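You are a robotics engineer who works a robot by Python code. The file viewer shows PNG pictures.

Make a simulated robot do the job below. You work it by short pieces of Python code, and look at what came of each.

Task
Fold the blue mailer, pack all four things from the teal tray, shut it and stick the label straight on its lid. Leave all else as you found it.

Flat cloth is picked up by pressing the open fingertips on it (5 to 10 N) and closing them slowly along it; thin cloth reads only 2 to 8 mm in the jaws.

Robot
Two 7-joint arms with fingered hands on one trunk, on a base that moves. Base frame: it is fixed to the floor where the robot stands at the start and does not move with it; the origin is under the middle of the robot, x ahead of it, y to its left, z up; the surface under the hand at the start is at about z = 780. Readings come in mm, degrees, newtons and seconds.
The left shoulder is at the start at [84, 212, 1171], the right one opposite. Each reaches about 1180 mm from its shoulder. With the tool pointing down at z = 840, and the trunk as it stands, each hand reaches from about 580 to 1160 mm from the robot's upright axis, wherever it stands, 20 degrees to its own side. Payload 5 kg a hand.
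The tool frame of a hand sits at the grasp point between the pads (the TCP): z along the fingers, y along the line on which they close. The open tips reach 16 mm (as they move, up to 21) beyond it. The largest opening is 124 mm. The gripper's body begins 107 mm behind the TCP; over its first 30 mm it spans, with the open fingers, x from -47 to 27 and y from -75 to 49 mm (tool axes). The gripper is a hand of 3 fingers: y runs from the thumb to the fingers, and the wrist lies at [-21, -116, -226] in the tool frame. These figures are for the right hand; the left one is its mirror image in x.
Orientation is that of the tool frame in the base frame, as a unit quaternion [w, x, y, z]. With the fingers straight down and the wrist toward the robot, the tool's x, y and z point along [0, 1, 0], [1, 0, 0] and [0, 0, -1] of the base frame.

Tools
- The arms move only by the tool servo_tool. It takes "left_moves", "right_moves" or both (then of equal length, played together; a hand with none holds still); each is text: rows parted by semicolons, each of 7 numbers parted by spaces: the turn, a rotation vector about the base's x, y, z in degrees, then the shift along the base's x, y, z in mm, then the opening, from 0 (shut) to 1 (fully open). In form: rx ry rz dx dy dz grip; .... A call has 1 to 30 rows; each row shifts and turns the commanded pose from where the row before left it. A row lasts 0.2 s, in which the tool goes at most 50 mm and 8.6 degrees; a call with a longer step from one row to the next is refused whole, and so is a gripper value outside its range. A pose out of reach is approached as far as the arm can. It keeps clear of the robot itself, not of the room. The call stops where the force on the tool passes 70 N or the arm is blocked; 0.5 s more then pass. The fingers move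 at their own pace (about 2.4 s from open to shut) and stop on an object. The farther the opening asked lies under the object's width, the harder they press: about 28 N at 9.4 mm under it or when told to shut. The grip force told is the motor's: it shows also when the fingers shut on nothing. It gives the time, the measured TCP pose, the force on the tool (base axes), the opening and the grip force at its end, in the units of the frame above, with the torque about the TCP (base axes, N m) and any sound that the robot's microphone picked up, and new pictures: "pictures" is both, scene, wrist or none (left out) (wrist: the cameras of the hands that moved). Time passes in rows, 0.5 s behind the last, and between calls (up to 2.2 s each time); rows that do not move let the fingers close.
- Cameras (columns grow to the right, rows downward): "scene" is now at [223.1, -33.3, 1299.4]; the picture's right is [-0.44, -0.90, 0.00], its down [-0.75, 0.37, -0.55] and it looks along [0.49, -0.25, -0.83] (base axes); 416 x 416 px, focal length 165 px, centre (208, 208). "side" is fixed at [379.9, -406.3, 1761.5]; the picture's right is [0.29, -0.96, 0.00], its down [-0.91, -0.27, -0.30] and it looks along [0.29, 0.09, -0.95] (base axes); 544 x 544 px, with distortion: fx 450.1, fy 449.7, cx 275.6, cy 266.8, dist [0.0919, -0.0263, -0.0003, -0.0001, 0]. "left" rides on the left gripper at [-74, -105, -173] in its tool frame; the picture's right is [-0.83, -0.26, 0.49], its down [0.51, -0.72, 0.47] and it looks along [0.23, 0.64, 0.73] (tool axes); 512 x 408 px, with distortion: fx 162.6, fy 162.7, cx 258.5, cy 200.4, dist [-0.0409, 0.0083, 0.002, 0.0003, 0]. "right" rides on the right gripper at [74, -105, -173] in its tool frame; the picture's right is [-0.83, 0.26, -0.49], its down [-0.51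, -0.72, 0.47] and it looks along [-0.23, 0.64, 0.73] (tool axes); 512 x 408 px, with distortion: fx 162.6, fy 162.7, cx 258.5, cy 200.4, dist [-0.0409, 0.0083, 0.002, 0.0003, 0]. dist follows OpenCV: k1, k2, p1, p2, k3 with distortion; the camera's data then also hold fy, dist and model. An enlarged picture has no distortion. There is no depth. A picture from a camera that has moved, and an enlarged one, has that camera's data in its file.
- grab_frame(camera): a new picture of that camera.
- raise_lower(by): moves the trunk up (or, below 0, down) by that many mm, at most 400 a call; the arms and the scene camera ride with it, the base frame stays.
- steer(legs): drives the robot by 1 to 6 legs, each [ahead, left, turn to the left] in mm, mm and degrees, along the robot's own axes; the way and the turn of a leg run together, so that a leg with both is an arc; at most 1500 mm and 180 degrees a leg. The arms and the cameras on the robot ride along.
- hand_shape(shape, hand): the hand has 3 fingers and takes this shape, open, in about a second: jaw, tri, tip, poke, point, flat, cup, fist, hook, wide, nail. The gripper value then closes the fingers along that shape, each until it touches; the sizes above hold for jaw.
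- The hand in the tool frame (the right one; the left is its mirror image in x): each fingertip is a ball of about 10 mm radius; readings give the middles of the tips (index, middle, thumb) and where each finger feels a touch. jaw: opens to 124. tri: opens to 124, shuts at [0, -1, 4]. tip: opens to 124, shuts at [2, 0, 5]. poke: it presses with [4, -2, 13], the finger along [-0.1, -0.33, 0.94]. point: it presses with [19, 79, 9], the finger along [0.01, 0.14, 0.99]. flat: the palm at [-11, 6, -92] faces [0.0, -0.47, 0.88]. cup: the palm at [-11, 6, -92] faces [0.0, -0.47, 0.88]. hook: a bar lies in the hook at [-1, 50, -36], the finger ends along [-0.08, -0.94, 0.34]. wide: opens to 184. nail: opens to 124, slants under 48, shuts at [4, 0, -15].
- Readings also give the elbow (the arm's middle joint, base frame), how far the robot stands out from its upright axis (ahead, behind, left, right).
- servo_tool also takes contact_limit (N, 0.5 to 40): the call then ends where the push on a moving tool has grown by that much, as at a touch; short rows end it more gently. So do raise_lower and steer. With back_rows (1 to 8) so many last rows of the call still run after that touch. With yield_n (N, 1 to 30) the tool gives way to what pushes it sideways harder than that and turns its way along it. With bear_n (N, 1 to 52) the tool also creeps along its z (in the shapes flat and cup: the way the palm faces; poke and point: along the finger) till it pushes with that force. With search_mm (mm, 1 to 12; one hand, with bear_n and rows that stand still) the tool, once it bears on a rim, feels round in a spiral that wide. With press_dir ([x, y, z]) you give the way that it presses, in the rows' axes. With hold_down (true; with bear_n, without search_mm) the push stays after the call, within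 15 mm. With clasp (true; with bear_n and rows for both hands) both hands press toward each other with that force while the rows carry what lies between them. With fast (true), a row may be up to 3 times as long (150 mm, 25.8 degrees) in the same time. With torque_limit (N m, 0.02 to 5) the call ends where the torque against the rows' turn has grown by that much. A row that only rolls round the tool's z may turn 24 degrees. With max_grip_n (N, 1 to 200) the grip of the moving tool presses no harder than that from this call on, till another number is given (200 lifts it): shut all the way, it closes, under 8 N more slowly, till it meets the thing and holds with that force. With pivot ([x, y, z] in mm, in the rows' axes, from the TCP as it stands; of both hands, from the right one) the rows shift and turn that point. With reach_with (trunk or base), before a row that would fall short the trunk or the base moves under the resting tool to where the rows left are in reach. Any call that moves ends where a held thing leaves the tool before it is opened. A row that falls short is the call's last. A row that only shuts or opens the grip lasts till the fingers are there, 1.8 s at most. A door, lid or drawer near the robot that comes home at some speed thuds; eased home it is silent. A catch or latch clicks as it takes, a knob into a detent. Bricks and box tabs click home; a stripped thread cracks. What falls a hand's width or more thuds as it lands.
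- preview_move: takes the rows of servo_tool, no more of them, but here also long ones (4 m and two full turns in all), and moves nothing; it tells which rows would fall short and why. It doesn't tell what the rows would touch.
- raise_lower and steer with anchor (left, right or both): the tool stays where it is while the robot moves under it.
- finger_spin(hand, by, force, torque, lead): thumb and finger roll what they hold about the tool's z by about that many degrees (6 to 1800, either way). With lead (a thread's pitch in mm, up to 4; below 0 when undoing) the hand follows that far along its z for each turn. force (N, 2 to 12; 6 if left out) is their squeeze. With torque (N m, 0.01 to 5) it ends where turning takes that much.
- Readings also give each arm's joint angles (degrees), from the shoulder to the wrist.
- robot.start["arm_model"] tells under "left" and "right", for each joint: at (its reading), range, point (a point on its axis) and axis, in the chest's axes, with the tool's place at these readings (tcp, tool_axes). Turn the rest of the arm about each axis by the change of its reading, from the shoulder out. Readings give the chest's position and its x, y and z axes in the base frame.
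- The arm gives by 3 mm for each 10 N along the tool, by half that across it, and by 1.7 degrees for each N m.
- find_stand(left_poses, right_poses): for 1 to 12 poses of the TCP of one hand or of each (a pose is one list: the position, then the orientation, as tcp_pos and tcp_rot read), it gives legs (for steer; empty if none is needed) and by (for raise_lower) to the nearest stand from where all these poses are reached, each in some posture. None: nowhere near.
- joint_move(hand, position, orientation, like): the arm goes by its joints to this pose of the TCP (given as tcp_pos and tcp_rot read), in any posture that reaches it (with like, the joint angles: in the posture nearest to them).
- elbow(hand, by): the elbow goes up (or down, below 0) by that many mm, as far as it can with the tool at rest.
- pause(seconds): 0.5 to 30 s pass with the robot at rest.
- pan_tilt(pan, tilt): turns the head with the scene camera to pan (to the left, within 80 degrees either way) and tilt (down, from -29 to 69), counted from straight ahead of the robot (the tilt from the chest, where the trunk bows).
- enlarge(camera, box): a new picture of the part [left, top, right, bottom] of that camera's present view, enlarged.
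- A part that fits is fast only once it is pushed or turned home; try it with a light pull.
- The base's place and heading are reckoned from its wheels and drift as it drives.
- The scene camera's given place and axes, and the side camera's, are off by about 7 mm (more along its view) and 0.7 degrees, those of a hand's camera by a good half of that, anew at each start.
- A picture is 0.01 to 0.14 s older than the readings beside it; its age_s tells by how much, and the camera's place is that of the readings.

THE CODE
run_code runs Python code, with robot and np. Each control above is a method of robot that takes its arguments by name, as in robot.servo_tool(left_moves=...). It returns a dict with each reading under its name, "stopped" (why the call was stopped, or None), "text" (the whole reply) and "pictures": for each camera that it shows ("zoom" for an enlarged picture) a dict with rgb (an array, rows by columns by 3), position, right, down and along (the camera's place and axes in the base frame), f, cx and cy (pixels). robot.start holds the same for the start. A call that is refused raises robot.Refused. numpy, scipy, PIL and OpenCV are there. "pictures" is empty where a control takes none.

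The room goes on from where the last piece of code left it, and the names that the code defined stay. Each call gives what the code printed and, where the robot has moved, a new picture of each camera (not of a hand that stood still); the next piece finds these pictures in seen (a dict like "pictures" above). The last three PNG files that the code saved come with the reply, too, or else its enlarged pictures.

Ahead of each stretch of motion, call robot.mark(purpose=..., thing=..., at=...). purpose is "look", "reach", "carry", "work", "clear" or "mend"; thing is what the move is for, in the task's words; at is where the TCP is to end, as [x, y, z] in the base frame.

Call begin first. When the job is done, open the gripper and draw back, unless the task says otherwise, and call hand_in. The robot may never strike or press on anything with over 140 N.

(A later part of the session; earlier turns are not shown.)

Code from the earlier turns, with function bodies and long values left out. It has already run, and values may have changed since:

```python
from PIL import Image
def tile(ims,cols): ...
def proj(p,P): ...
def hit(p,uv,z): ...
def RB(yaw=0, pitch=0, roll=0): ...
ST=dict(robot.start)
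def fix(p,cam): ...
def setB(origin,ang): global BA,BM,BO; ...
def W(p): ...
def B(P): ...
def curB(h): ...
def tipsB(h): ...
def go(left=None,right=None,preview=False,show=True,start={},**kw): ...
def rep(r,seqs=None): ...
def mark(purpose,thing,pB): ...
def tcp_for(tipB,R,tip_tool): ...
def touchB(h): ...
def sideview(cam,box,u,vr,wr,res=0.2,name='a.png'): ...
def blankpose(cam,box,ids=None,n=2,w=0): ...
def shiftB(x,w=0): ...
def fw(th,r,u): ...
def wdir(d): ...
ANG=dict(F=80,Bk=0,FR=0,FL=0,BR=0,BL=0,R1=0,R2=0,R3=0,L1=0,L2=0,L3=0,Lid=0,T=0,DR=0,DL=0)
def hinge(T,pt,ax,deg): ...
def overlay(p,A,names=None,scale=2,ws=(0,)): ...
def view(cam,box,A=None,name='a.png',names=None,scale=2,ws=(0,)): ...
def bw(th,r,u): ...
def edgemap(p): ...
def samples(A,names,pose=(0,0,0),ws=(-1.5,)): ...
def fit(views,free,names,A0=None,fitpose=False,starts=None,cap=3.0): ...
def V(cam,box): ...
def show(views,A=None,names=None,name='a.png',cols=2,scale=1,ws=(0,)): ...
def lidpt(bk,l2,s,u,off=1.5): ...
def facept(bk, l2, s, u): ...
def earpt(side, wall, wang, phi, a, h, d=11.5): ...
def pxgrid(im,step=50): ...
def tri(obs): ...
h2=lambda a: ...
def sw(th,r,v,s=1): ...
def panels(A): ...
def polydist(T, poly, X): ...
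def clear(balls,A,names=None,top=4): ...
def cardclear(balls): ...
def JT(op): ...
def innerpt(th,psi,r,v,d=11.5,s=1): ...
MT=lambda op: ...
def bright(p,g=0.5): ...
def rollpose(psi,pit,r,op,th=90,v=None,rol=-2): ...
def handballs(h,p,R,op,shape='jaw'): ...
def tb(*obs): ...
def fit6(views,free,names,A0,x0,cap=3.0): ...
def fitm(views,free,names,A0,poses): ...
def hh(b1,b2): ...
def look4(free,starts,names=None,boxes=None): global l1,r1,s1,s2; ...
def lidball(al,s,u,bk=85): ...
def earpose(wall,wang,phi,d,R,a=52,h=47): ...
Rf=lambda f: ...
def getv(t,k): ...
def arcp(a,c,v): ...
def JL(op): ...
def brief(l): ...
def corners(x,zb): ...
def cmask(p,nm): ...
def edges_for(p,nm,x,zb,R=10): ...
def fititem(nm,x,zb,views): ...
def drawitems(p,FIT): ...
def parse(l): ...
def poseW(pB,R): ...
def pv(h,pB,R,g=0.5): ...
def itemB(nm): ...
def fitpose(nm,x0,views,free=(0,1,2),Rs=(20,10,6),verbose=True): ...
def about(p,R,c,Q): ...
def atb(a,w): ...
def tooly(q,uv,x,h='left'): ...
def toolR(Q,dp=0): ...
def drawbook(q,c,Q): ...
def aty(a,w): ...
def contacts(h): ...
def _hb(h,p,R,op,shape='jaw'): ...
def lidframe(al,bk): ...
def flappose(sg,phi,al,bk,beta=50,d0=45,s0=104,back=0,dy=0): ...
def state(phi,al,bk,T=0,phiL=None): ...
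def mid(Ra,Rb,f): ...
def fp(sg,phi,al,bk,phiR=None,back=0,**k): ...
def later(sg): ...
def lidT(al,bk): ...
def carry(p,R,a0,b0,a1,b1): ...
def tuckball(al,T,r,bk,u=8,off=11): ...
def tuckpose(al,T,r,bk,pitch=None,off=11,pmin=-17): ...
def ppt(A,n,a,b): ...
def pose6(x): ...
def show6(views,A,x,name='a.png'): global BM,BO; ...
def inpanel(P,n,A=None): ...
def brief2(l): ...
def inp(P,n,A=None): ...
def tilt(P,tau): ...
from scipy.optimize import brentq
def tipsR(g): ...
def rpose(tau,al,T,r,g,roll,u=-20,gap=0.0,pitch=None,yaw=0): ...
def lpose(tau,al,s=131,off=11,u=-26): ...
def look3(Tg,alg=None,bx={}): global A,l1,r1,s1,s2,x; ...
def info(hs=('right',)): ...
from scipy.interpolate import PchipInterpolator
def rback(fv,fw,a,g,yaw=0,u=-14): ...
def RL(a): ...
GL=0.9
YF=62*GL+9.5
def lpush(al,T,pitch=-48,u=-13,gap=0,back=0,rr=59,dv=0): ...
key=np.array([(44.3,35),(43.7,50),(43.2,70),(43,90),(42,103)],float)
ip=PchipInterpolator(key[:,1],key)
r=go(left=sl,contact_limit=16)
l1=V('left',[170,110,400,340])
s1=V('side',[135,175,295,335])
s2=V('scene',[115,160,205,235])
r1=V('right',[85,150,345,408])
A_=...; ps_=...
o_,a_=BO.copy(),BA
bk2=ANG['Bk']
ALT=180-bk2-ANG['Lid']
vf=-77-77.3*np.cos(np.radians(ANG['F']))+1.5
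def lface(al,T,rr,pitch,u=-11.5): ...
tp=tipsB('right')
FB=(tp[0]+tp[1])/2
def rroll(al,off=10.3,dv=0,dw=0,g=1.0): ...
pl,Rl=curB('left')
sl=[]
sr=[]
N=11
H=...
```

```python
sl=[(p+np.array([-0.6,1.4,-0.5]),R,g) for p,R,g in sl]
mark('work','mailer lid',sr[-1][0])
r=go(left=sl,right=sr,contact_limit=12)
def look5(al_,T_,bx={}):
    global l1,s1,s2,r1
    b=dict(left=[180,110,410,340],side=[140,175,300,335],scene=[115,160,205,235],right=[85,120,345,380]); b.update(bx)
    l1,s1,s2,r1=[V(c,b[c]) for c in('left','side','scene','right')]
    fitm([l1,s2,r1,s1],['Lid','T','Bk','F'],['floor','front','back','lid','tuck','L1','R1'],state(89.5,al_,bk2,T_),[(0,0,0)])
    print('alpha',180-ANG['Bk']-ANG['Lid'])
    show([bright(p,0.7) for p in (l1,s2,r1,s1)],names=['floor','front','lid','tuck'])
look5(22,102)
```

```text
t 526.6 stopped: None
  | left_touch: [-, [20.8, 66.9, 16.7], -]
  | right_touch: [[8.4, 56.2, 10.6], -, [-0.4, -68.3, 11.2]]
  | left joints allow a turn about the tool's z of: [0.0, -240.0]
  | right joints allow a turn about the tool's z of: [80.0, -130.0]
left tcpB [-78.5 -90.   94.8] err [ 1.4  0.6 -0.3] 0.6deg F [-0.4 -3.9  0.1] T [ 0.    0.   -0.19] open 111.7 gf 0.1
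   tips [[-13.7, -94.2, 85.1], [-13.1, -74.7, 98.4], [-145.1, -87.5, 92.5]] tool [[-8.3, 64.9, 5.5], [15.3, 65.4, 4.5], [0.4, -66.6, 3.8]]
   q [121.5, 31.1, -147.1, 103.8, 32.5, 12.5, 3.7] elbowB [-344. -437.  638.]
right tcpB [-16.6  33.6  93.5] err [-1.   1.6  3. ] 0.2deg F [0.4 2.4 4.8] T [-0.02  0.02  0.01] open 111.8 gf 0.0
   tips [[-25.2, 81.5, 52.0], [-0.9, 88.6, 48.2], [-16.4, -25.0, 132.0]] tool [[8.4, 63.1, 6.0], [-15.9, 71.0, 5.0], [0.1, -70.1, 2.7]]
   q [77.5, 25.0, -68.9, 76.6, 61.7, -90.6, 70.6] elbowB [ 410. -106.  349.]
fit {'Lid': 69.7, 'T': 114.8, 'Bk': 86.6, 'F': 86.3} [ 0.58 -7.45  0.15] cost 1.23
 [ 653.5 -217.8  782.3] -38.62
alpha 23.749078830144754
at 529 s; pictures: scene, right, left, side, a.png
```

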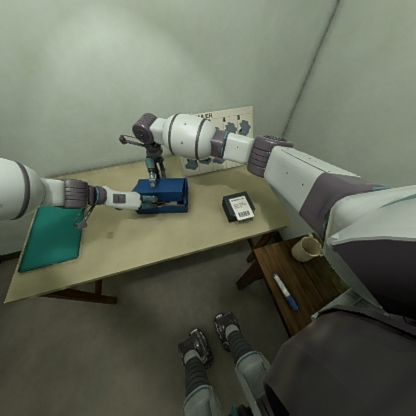

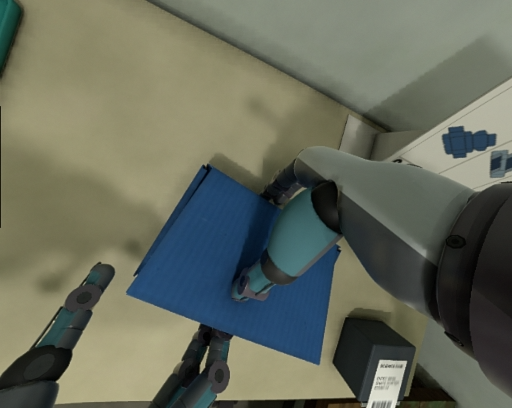

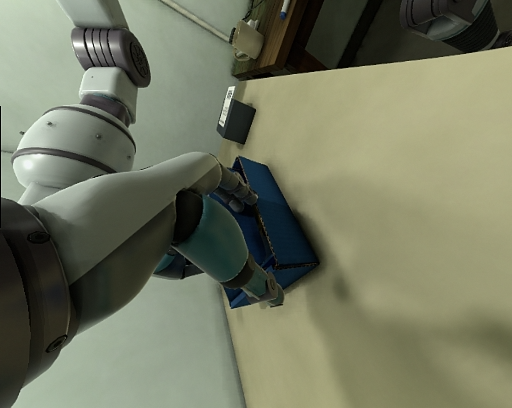

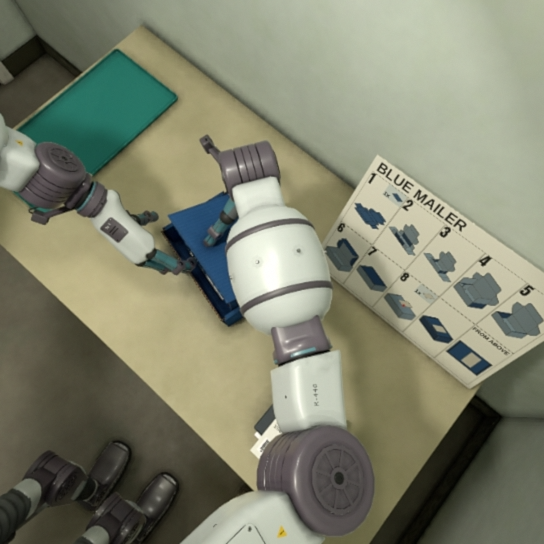

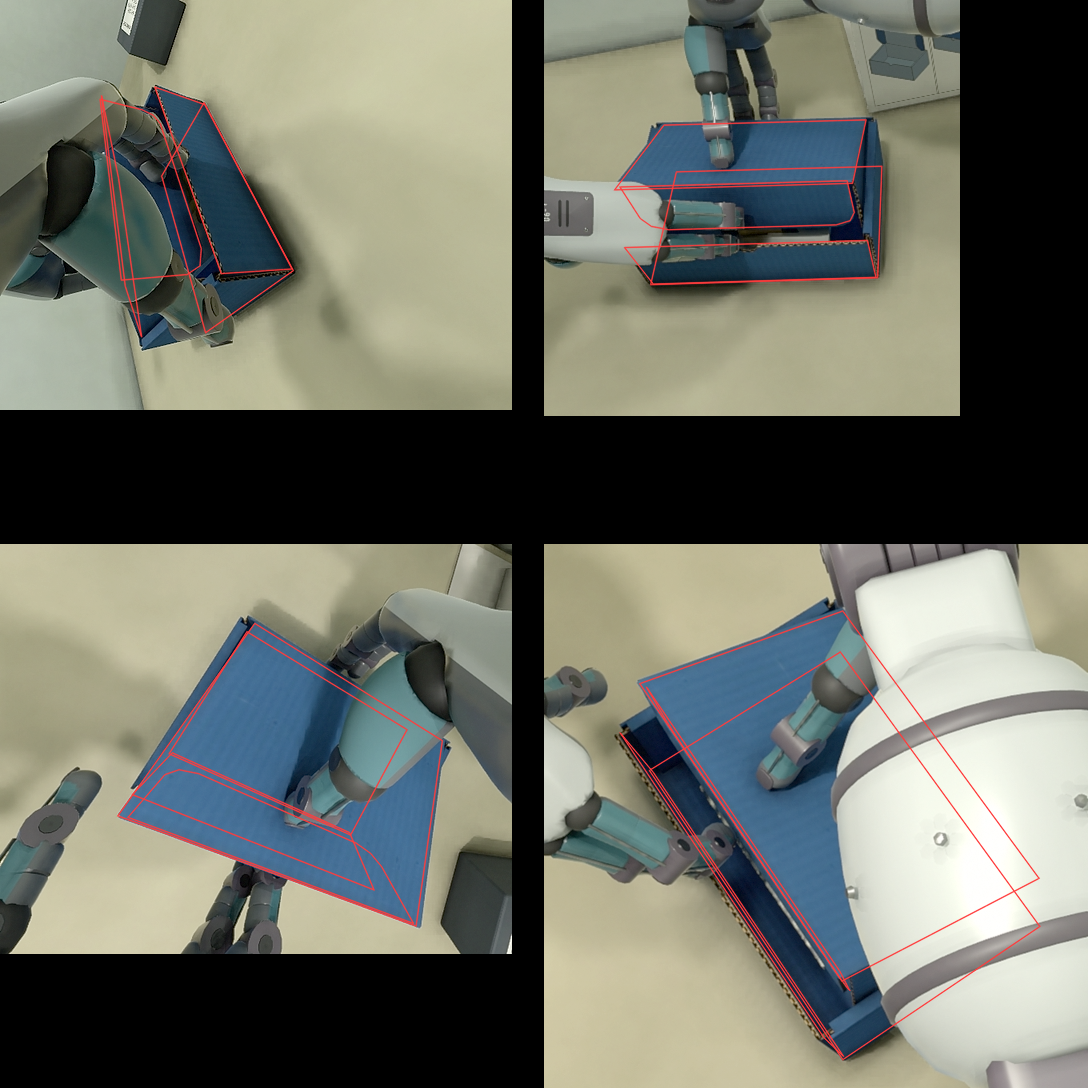

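```python
bk2=ANG['Bk']; info()
pr,Rr=curB('right'); th,fi,fm=tipsR(1.0); FB=pr+Rr@((fi+fm)/2); print(FB)
pl,Rl=curB('left')
als=[22.5,21,19.5,18,16,13.5,11,8.5,6,3.5,1.5,0,-1.5]
sr=[rroll(a,off=9.0,dv=min(2,0.5*(i+1))) for i,a in enumerate(als)]
way=PchipInterpolator([0,2,4,7,10,13],[(0,0,0),(0,-6,2),(0,-17,9),(-8,-42,30),(-28,-66,52),(-45,-78,62)])
sl=[(pl+way(i+1),Rl,GL) for i in range(len(als))]
for a,(p,R,g),(p2,R2,g2) in zip(als,sr,sl):
    H,es,n=lidframe(a,bk2); print(a,p.round(0),'thumb s',round((p+R@th-H)@es),clear(handballs('left',p2,R2,111),state(89.5,a,bk2,93),['front','lid','tuck'],2))
mark('work','mailer lid',sr[-1][0])
r=go(left=sl,right=sr,contact_limit=16)
look5(0,88,dict(left=[190,100,400,320]))
```

```text
right [-17.   41.1  93.5] [[-1.0, -0.001, -0.002], [0.0, 0.814, -0.58], [0.002, -0.58, -0.814]]
   u -25.5 s -16.4 n 18.8
   u -1.2 s -24.3 n 19.5
   u -17.1 s 113.4 n -11.4
  touch u -25.5 s -8.6 n 21.9 r 159.6 T 172.1
  touch u -16.6 s 113.3 n -2.7 
[-14.23957749  96.54448992  48.42000088]
22.5 [-17.  40.  91.] thumb s 116 [(-10.4, 'tuck', 'middle', 23), (1.9, 'front', 'index', 11)]
21 [-17.  39.  90.] thumb s 116 [(-5.9, 'tuck', 'middle', 23), (5.1, 'front', 'index', 11)]
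19.5 [-17.  39.  88.] thumb s 116 [(0.1, 'tuck', 'middle', 23), (10.5, 'front', 'index', 11)]
18 [-17.  38.  87.] thumb s 116 [(7.6, 'tuck', 'middle', 23), (16.6, 'lid', 'middle', 23)]
16 [-17.  37.  85.] thumb s 117 [(16.6, 'tuck', 'middle', 23), (18.6, 'lid', 'middle', 23)]
13.5 [-17.  36.  83.] thumb s 118 [(26.7, 'lid', 'middle', 23), (26.7, 'tuck', 'middle', 23)]
11 [-17.  35.  80.] thumb s 118 [(38.7, 'lid', 'middle', 23), (38.7, 'tuck', 'middle', 23)]
8.5 [-17.  34.  78.] thumb s 119 [(52.8, 'lid', 'middle', 23), (52.8, 'tuck', 'middle', 23)]
6 [-17.  32.  76.] thumb s 120 [(67.9, 'lid', 'middle', 23), (67.9, 'tuck', 'middle', 23)]
3.5 [-17.  32.  73.] thumb s 121 [(79.2, 'front', 'middle', 23), (81.2, 'lid', 'middle', 23)]
1.5 [-17.  31.  71.] thumb s 122 [(85.6, 'front', 'middle', 23), (89.7, 'front', 'index', 11)]
0 [-17.  30.  70.] thumb s 122 [(90.9, 'front', 'middle', 23), (95.2, 'front', 'index', 11)]
-1.5 [-17.  30.  68.] thumb s 123 [(94.3, 'front', 'middle', 23), (98.7, 'front', 'index', 11)]
t 535.1 stopped: None
  | right_touch: [-, -, [0.6, -70.2, 9.6]]
  | left joints allow a turn about the tool's z of: [210.0, -200.0]
  | right joints allow a turn about the tool's z of: [110.0, -220.0]
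left tcpB [-124.5 -161.   157.5] err [-0.2 -0.7  0.7] 0.3deg F [0.2 0.7 0.4] T [-0.06  0.01  0.05] open 111.8 gf 0.0
   tips [[-59.7, -165.1, 147.6], [-58.4, -145.6, 160.5], [-191.1, -158.7, 155.4]] tool [[-8.3, 64.9, 5.5], [15.0, 66.0, 5.0], [0.4, -66.6, 3.8]]
   q [129.2, 46.2, -147.0, 115.1, -10.3, 12.6, 40.5] elbowB [-405. -540.  659.]
right tcpB [-17.8  29.1  69.4] err [-0.7 -0.7  1.5] 0.9deg F [-0.7  3.3  8. ] T [-0.59  0.   -0.08] open 114.6 gf 0.0
   tips [[-25.2, 97.6, 49.2], [-1.4, 97.1, 48.7], [-18.5, -40.8, 83.5]] tool [[7.9, 71.2, 4.3], [-15.9, 71.0, 5.0], [0.2, -71.3, 2.0]]
   q [75.7, 28.1, -76.2, 91.8, 39.4, -87.4, 85.8] elbowB [ 438. -104.  335.]
fit {'Lid': 89.3, 'T': 89.5, 'Bk': 92.0, 'F': 87.0} [-1.45 -2.39  0.44] cost 1.27
 [ 652.6 -215.1  782.3] -38.18
alpha -1.2811749576140699
at 537 s; pictures: scene, right, left, side, a.png
```

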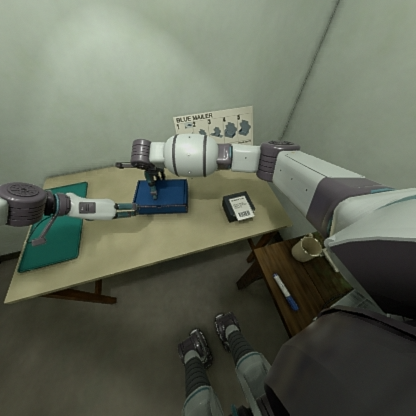

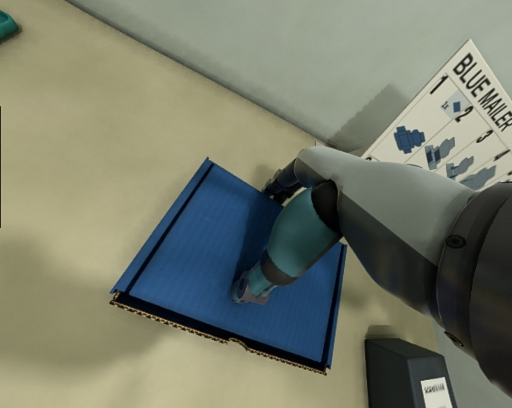

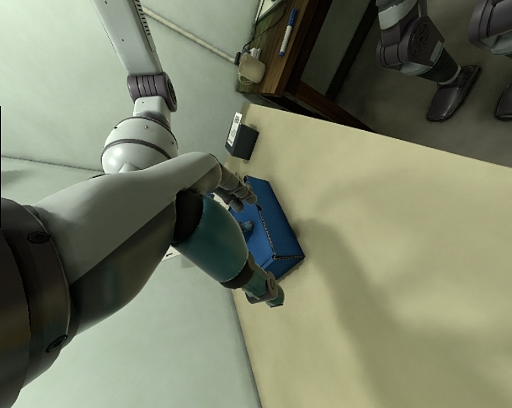

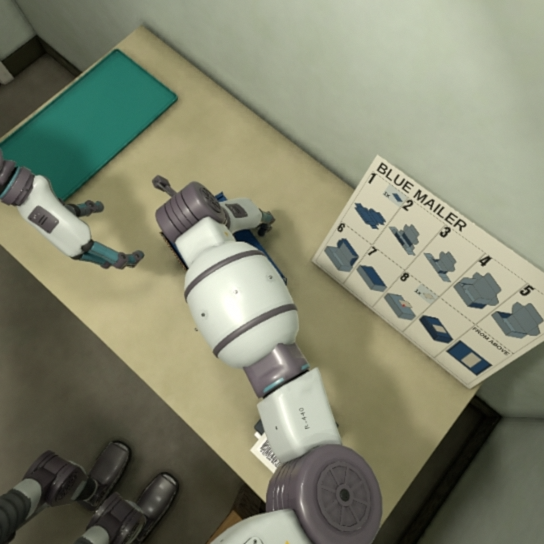

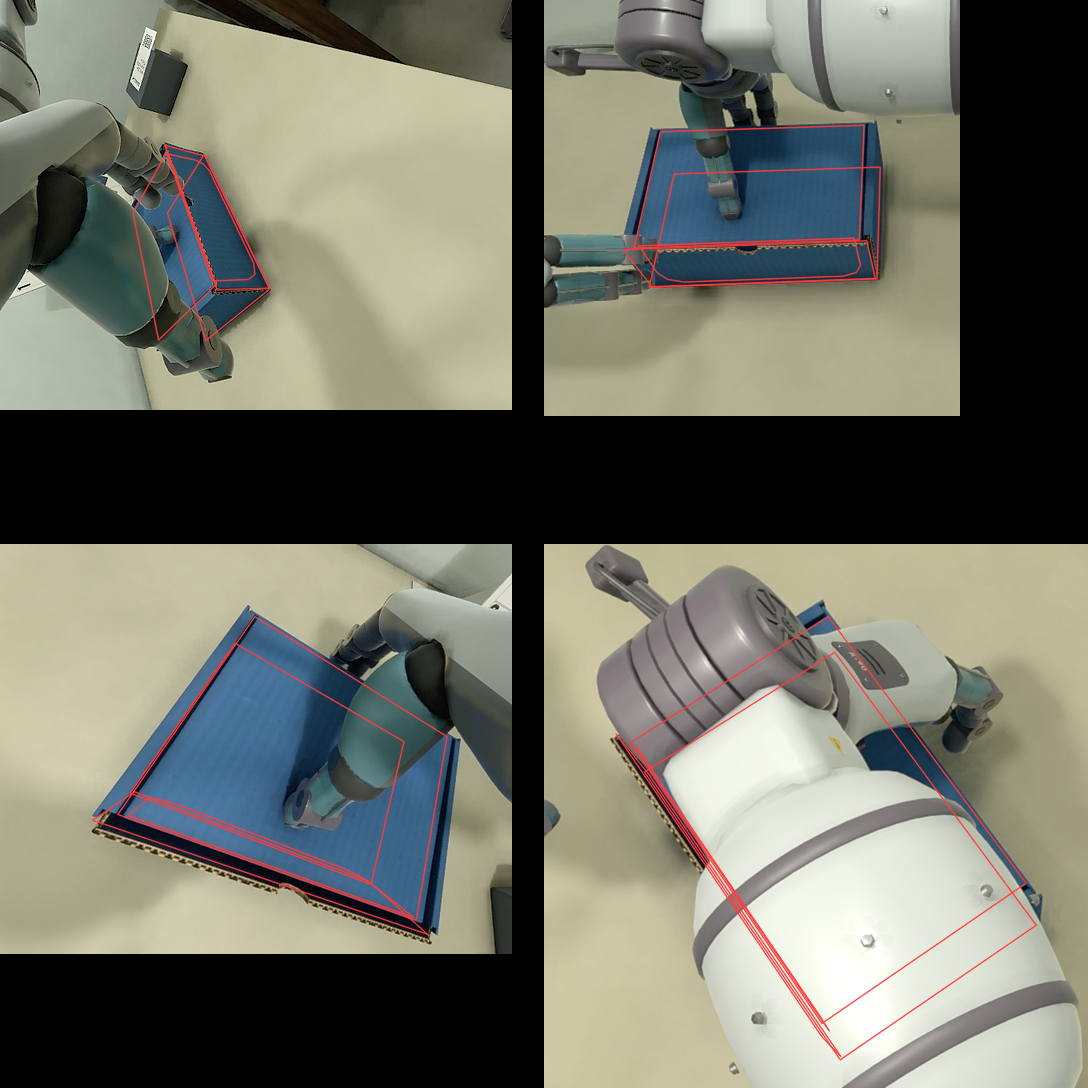

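```python
a=V('left',[215,100,275,170]); b=V('scene',[212,183,264,231]); c=V('right',[350,320,470,408]); d=V('side',[320,230,500,400])
Image.fromarray(tile([np.asarray(bright(p,0.8)['rgb']) for p in (a,b,c,d)],2)).save('a.png')
print(np.round([B(np.array([x,y,856.4])) for x,y in ((408,-432.1),(376.5,-501.1),(272.8,-453.9),(304.2,-384.9))],1))
```

```text
[[ 321.7  -58.1   74.1]
 [ 395.4  -40.2   74.1]
 [ 422.4 -150.9   74.1]
 [ 348.8 -168.9   74.1]]
at 541 s; pictures: a.png
```

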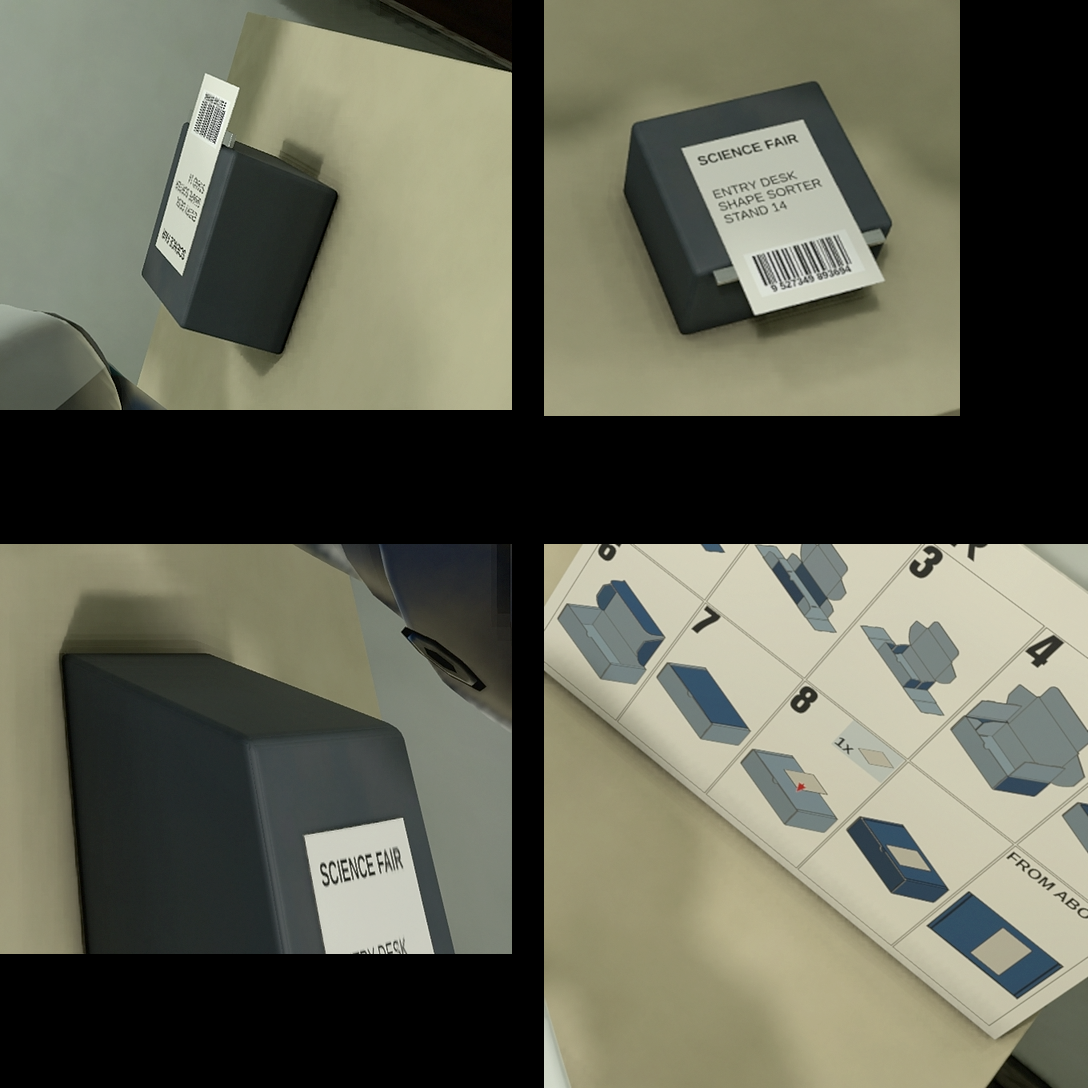

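```python
pr,Rr=curB('right')
way=[(0,0,3),(0,1,9),(1,2,20),(4,2,36),(11,1,54),(24,-2,72),(42,-7,86)]
sr=[(pr+np.array(d,float),RB(0,-15+1.6*max(0,i-1)**1.5,0),1.0-0.04*max(0,i-2)) for i,d in enumerate(way)]
mark('clear','mailer lid',sr[-1][0])
r=go(right=sr)
look5(3,88,dict(left=[190,100,400,320],right=[110,140,340,370]))
```

```text
t 543.4 stopped: None
  | right joints allow a turn about the tool's z of: [80.0, -250.0]
right tcpB [ 27.6  24.1 150.7] err [ 1.7 -0.6 -4.7] 0.9deg F [-0.1  0.  -0.5] T [-0.01  0.   -0.01] open 108.2 gf 0.0
   tips [[19.2, 89.0, 149.0], [42.8, 86.6, 150.2], [28.2, -37.4, 142.7]] tool [[8.2, 64.7, 6.0], [-15.4, 62.3, 4.6], [-0.4, -61.8, 4.0]]
   q [78.8, 35.1, -79.3, 109.2, 26.4, -94.8, 92.8] elbowB [491. -94. 370.]
fit {'Lid': 91.3, 'T': 85.0, 'Bk': 90.8, 'F': 87.4} [ 0.33 -0.36 -0.16] cost 1.18
 [ 652.1 -215.2  782.3] -38.34
alpha -2.0806808530542895
at 543 s; pictures: scene, right, side, a.png
```

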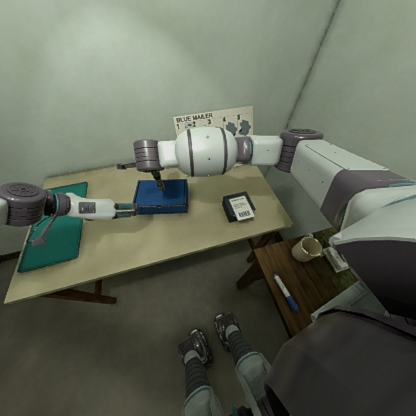

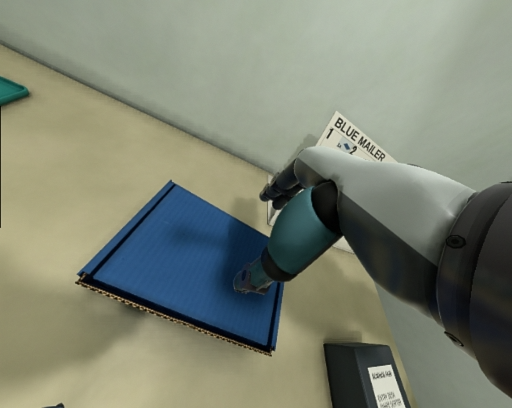

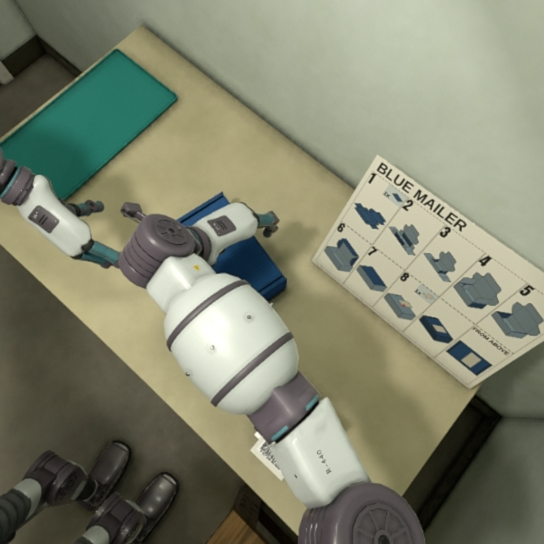

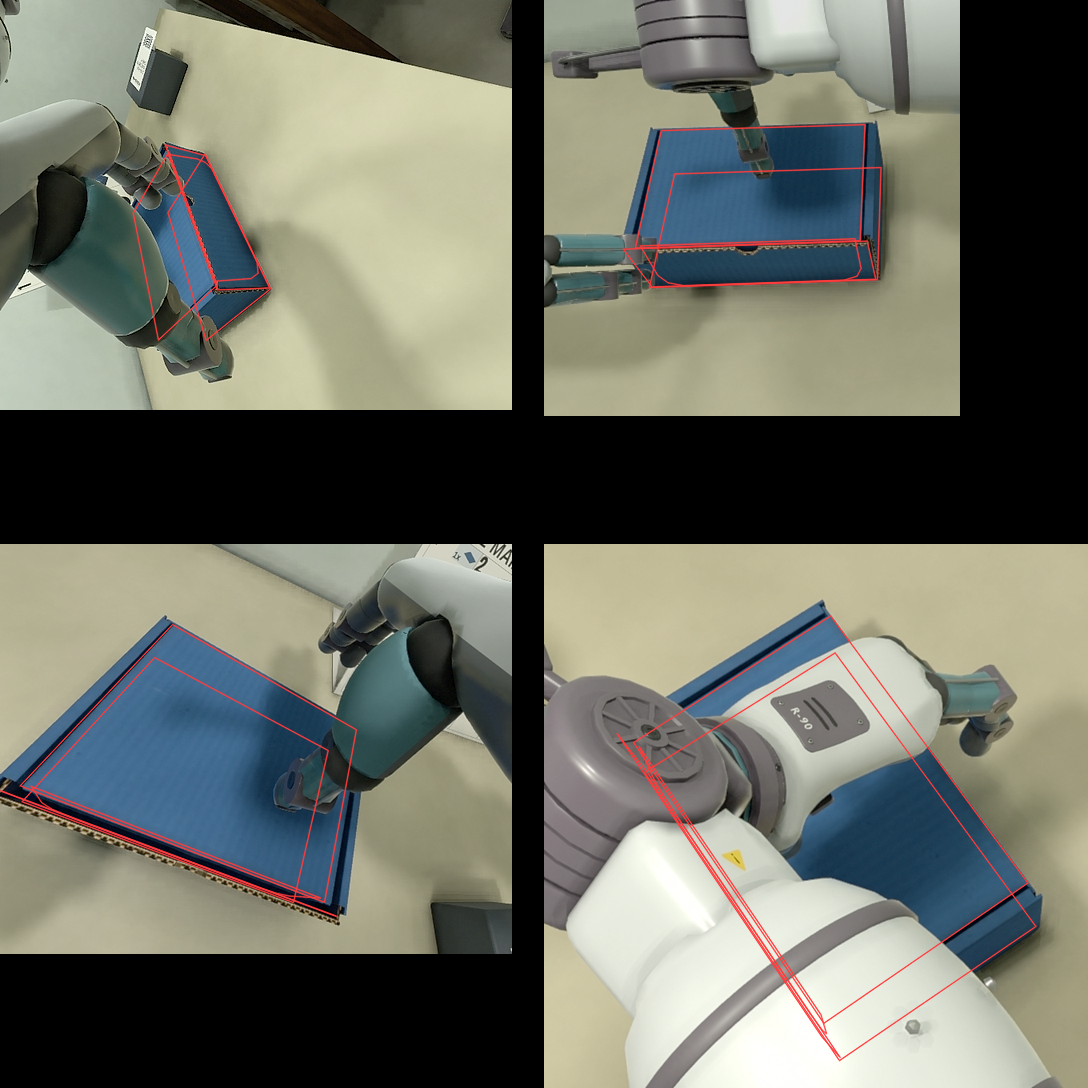

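```python
va=V('left',[222,105,268,151]); vb=V('scene',[218,188,262,228]); vc=V('right',[315,335,415,408]); vd=V('side',[235,405,305,480])
LAB=np.array([(408,-432.1,856.4),(376.5,-501.1,856.4),(272.8,-453.9,856.4),(304.2,-384.9,856.4)])
ims=[]
import cv2
for p in (va,vb,vc,vd):
    im=np.ascontiguousarray(np.asarray(bright(p,0.8)['rgb'])).copy(); uv=proj(p,LAB)
    for q in uv: cv2.circle(im,(int(round(q[0])),int(round(q[1]))),3,(255,0,0),1)
    ims.append(im); print(uv.round(0).tolist())
Image.fromarray(tile(ims,2)).save('a.png')
LB=np.array([B(x) for x in LAB]); nearc=(LB[2]+LB[3])/2; farc=(LB[0]+LB[1])/2; dl=(farc-nearc)/np.linalg.norm(farc-nearc); yawL=np.degrees(np.arctan2(-dl[0],dl[1])); print(nearc,farc,yawL)
for pit in (90,80,70,60):
    R=RB(yawL,pit,0); p=nearc+13*dl-R@np.array([0,0,4.5])
    print(pit,'wrist',W(p+R@np.array([-21,-116,-226])).round(0)); print(pv('right',p,R))
```

```text
[[145.0, 372.0], [105.0, 326.0], [180.0, 64.0], [231.0, 86.0]]
[[106.0, 127.0], [249.0, 93.0], [348.0, 283.0], [194.0, 324.0]]
[[265.0, 199.0], [383.0, 184.0], [572.0, 746.0], [440.0, 847.0]]
[[423.0, -33.0], [653.0, 175.0], [356.0, 550.0], [124.0, 330.0]]
[ 385.7313081  -158.47908571   74.11353412] [358.39403205 -47.82387418  74.11353412] 13.877007485266072
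90 wrist [  82. -348.  740.]
every row is in reach 
80 wrist [  67. -342.  782.]
every row is in reach 
70 wrist [  58. -338.  826.]
every row is in reach 
60 wrist [  57. -337.  871.]
every row is in reach
at 543 s; pictures: scene, side, a.png
```

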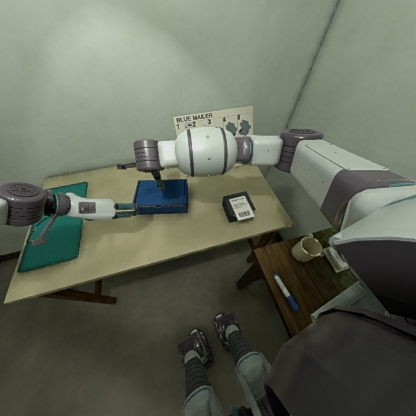

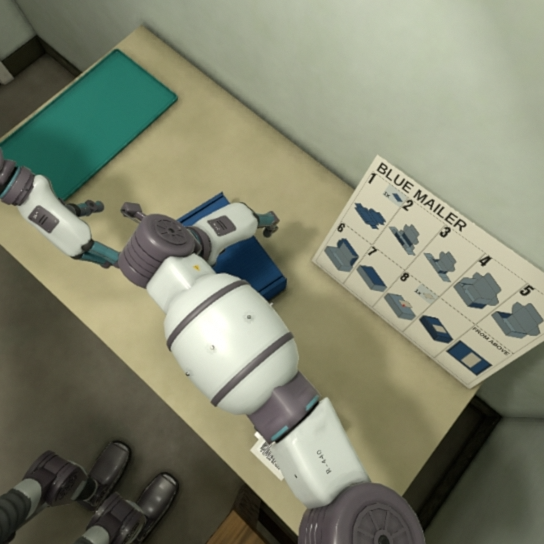

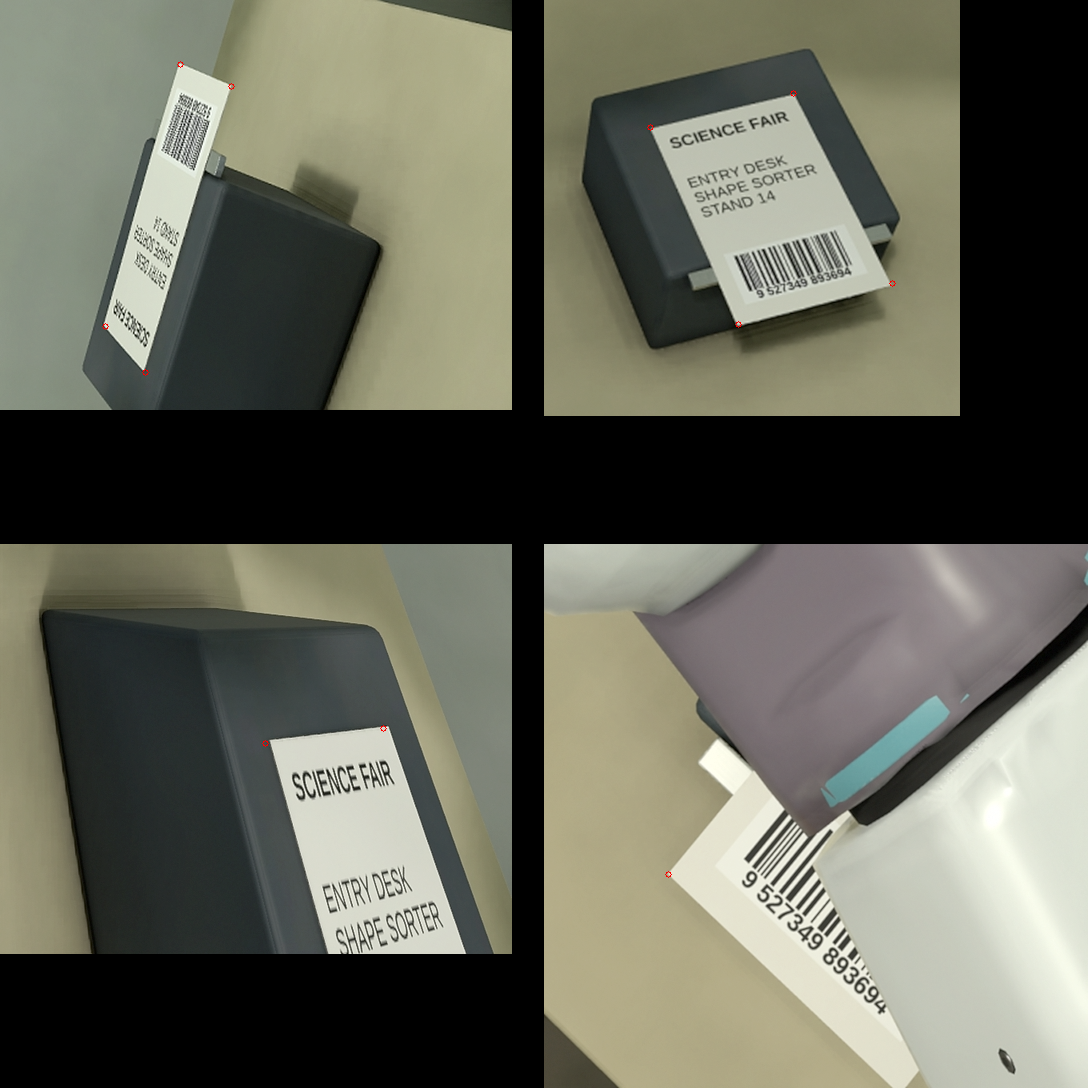

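```python
sc=fix(seen['scene'],'scene')
E=[B(hit(sc,px,779.3)) for px in ((5,303),(289,228))]; print(np.round(E,0))
ed=(E[1]-E[0])[:2]; ed/=np.linalg.norm(ed); en=np.array([-ed[1],ed[0]])
LX=np.array([dl[1],-dl[0],0])
def boxd(c,lo,hi): return np.linalg.norm(np.maximum(0,np.maximum(np.array(lo)-c,c-np.array(hi))))
def world(balls):
    out={}
    for nm,c,r in balls:
        q=np.array([(c-nearc)@LX,(c-nearc)@dl,c[2]]); t=np.array([0,(c[:2]-E[0][:2])@en,c[2]])
        for k,d in (('table',boxd(t,(-1,0,-50),(1,900,-3))),('disp',boxd(q,(-60,30,-3),(60,150,73))),('label',boxd(q,(-38,0,73.5),(38,114,74.5))),('box',boxd(c,(-121,-84,-3),(121,82,79.5)))):
            if k not in out or d-r<out[k][0]: out[k]=(round(float(d-r),0),nm)
    return out
pr,Rr=curB('right'); RP=RB(yawL,90,0); PIN=nearc+13*dl-RP@np.array([0,-0.5,4.5]); print(PIN)
pre=PIN-45*dl
key=np.array([list(pr)+[3,0,0.84],[140,-42,172,22,3,0.68],[275,-140,172,50,8,0.5],[378,-212,128,76,12.5,0.33],list(pre-14*dl+[0,0,9])+[88,yawL,0.25],list(pre)+[90,yawL,0.25]])
ip=PchipInterpolator([0,4,8.5,13,16.5,19],key)
sr=[(k[:3],RB(k[4],k[3],0),k[5]) for k in (ip(t) for t in range(1,20))]
for p,R,g in sr: print(p.round(0),world(handballs('right',p,R,124*g)))
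go(right=sr,preview=True)
```

```text
[[-534. -433.   -3.]
 [ 597. -176.   -3.]]
[ 383.69268103 -150.22717686   74.61353412]
[ 55.  10. 158.] {'table': (141.0, 'thumb'), 'disp': (239.0, 'thumb'), 'label': (266.0, 'thumb'), 'box': (58.0, 'thumb')}
[ 83.  -6. 165.] {'table': (143.0, 'thumb'), 'disp': (215.0, 'thumb'), 'label': (240.0, 'thumb'), 'box': (61.0, 'thumb')}
[111. -24. 170.] {'table': (144.0, 'thumb'), 'disp': (191.0, 'thumb'), 'label': (213.0, 'thumb'), 'box': (62.0, 'thumb')}
[140. -42. 172.] {'table': (142.0, 'thumb'), 'disp': (167.0, 'thumb'), 'label': (187.0, 'thumb'), 'box': (63.0, 'thumb')}
[170. -63. 172.] {'table': (139.0, 'thumb'), 'disp': (143.0, 'thumb'), 'label': (162.0, 'thumb'), 'box': (77.0, 'thumb')}
[201. -85. 172.] {'table': (136.0, 'thumb'), 'disp': (118.0, 'thumb'), 'label': (136.0, 'thumb'), 'box': (102.0, 'thumb')}
[ 232. -109.  172.] {'table': (133.0, 'thumb'), 'disp': (96.0, 'thumb'), 'label': (113.0, 'thumb'), 'box': (132.0, 'thumb')}
[ 262. -130.  172.] {'table': (132.0, 'thumb'), 'disp': (77.0, 'thumb'), 'label': (92.0, 'thumb'), 'box': (162.0, 'thumb')}
[ 288. -150.  171.] {'table': (130.0, 'thumb'), 'disp': (65.0, 'thumb'), 'label': (74.0, 'thumb'), 'box': (190.0, 'thumb')}
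[ 316. -171.  164.] {'table': (123.0, 'thumb'), 'disp': (62.0, 'thumb'), 'label': (56.0, 'thumb'), 'box': (216.0, 'index')}
[ 342. -191.  153.] {'table': (113.0, 'thumb'), 'disp': (69.0, 'thumb'), 'label': (47.0, 'thumb'), 'box': (241.0, 'index')}
[ 364. -206.  140.] {'table': (99.0, 'thumb'), 'disp': (76.0, 'thumb'), 'label': (49.0, 'thumb'), 'box': (262.0, 'index')}
[ 378. -212.  128.] {'table': (86.0, 'thumb'), 'disp': (78.0, 'thumb'), 'label': (49.0, 'thumb'), 'box': (274.0, 'index')}
[ 386. -212.  115.] {'table': (72.0, 'thumb'), 'disp': (75.0, 'thumb'), 'label': (45.0, 'thumb'), 'box': (280.0, 'index')}
[ 393. -210.  100.] {'table': (57.0, 'thumb'), 'disp': (72.0, 'thumb'), 'label': (42.0, 'thumb'), 'box': (283.0, 'index')}
[ 397. -209.   87.] {'table': (44.0, 'thumb'), 'disp': (70.0, 'thumb'), 'label': (41.0, 'thumb'), 'box': (285.0, 'index')}
[ 398. -206.   81.] {'table': (37.0, 'thumb'), 'disp': (67.0, 'thumb'), 'label': (40.0, 'thumb'), 'box': (284.0, 'index')}
[ 397. -201.   76.] {'table': (31.0, 'thumb'), 'disp': (61.0, 'thumb'), 'label': (37.0, 'thumb'), 'box': (282.0, 'index')}
[ 394. -194.   75.] {'table': (28.0, 'thumb'), 'disp': (54.0, 'thumb'), 'label': (31.0, 'index'), 'box': (277.0, 'index')}
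19 rows; every row is in reach
right fingertips at the last pose, as now bent (base frame): [[264.0, -398.0, 923.0], [254.0, -420.0, 920.0], [259.0, -405.0, 796.0]]
at 543 s; pictures: scene, side
```

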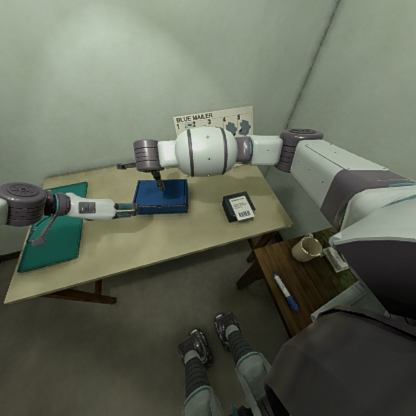

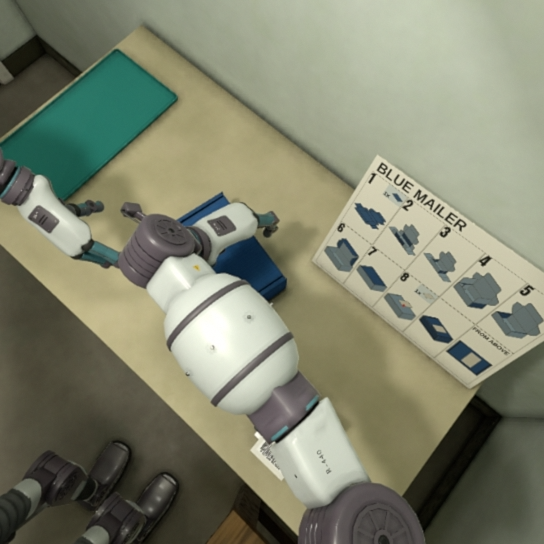

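```python
lf=fix(robot.grab_frame(camera='left')['pictures']['left'],'left')
a=V('left',[225,35,305,115]); b=V('scene',[280,215,360,295])
Image.fromarray(tile([np.asarray(bright(p,0.7)['rgb']) for p in (a,b)],2)).save('a.png')
print(tri([(sc,(309,246)),(lf,(243,64))]))
for z in (400,500,600,700): print(z,hit(sc,(309,246),z).round(0),hit(sc,(285,292),z).round(0))
```

```text
(array([  44.38556166, -519.17575952,  843.6054806 ]), [0.1, 0.1])
400 [ -18. -840.  400.] [ -76. -481.  400.]
500 [  -4. -768.  500.] [ -57. -442.  500.]
600 [  10. -696.  600.] [ -38. -403.  600.]
700 [  24. -623.  700.] [ -18. -364.  700.]
at 543 s; pictures: a.png
```

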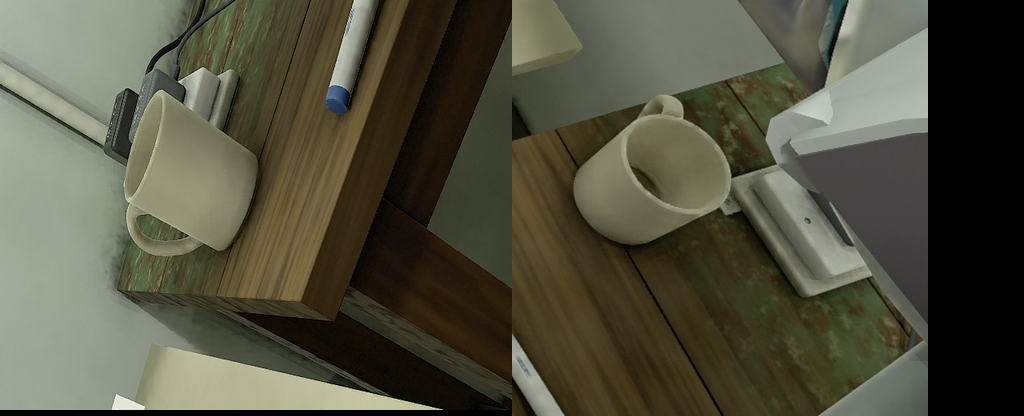

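```python
a=V('left',[225,0,345,120]); b=V('scene',[235,215,365,345])
Image.fromarray(tile([np.asarray(bright(p,0.6)['rgb']) for p in (a,b)],2)).resize((1536,624)).save('a.png')
print(np.asarray(a['rgb']).shape,np.asarray(b['rgb']).shape)
```

```text
(410, 512, 3) (416, 416, 3)
at 543 s; pictures: a.png
```

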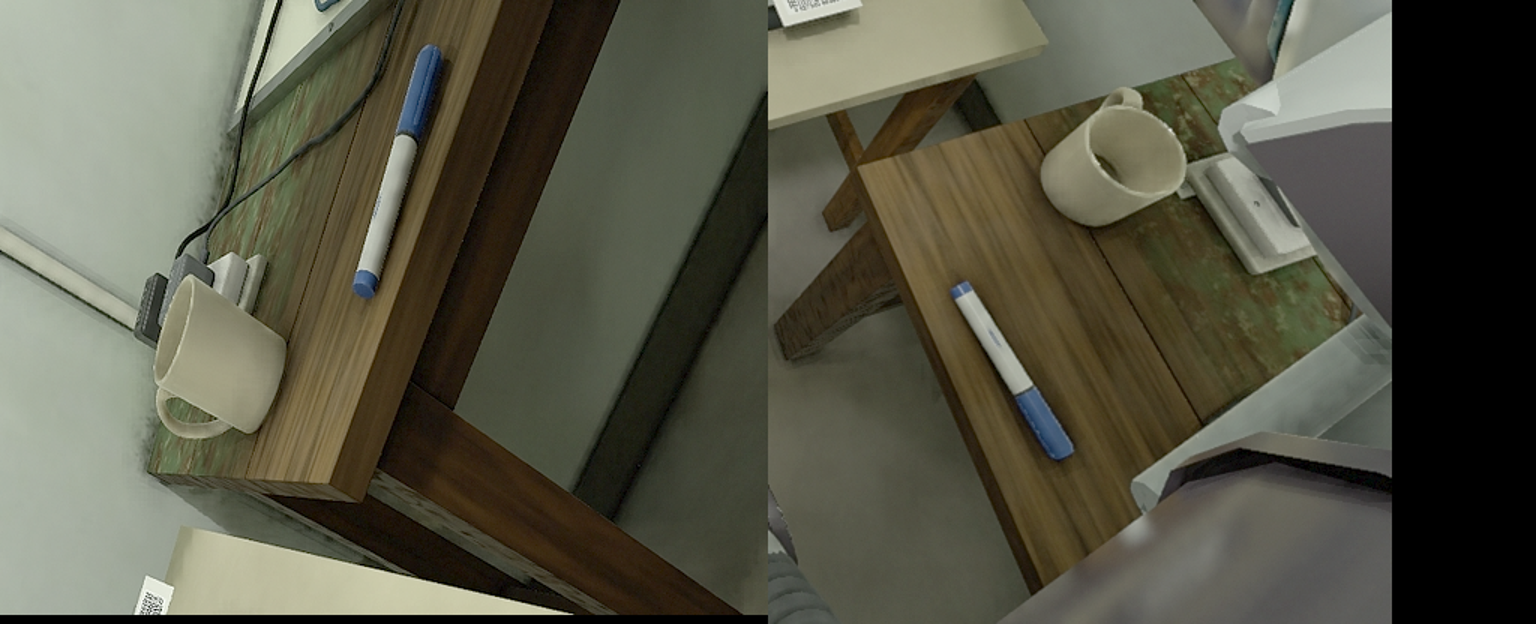

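```python
def t2(pa,pb): 
    X,e=tri([(a,np.array(pa)/1.5),(b,(np.array(pb)-[768,0])/1.5)]); return X.round(0),e
for nm,pa,pb in (('corner top',(329,484),(857,168)),('marker end1',(365,290),(960,286)),('marker end2',(431,48),(1064,455)),('mug rim',(174,326),(1138,152)),('far corner',(148,472),(1240,56)),('main table corner',(180,527),(1048,42))):
    print(nm,*t2(pa,pb))
z0=t2((329,484),(857,168))[0][2]
for px in ((857,168),(1043,588)): print(hit(b,(np.array(px)-[768,0])/1.5,z0).round(0))
print([hit(sc,px,779.3).round(0) for px in ((5,303),(289,228))]); print(W(PIN).round(0), ST['right_elbow'], ST.get('chest'), [k for k in ST])
```

```text
corner top [ 185. -382.  748.] [0.4, 0.4]
marker end1 [  58. -364.  758.] [0.7, 0.7]
marker end2 [ -69. -321.  764.] [0.9, 0.9]
mug rim [  35. -524.  847.] [0.3, 0.3]
far corner [  18. -749.  777.] [9.4, 9.4]
main table corner [ 144. -607.  782.] [1.0, 1.0]
[ 184. -381.  748.]
[-109. -245.  748.]
[array([643., 472., 779.]), array([ 143., -574.,  779.])]
[ 296. -423.  857.] [274.6, -543.0, 1152.4] None ['stopped', 'text', 'clock', 'left_tcp_pos', 'left_tcp_rot', 'left_wrist_force', 'left_ft_torque', 'left_opening', 'left_gripper_force', 'left_shape', 'left_fingertips', 'left_joint angles', 'left_elbow', 'right_tcp_pos', 'right_tcp_rot', 'right_wrist_force', 'right_ft_torque', 'right_opening', 'right_gripper_force', 'right_shape', 'right_fingertips', 'right_joint angles', 'right_elbow', 'trunk travel left (down, up)', 'robot x, y, heading', 'stands out', 'chest position', 'chest axes', 'head pan, tilt', 'pictures', 'arm_model', "left joints allow a turn about the tool's z of", "right joints allow a turn about the tool's z of", 'left_touch', 'stopped in row 6 (left hand)', 'left_mean force', 'left_still pressing with', 'right_mean force',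 'right_touch', 'stopped in row 7 (right hand)', 'stopped in row 5 (right hand)', 'stopped in row 6 (right hand)', 'stopped in row 8 (right hand)', 'stopped in row 10 (right hand)', 'stopped in row 9 (right hand)', 'stopped in row 3 (right hand)', 'stopped in row 8 (left hand)', 'stopped in row 5 (left hand)', 'stopped in row 4 (left hand)', 'heard', 'right_still pressing with', 'stopped in row 9 (left hand)', 'stopped in row 7 (left hand)', 'stopped in row 12 (left hand)', 'stopped in row 3 (left hand)']
at 543 s; pictures: none, as the robot has not moved
```

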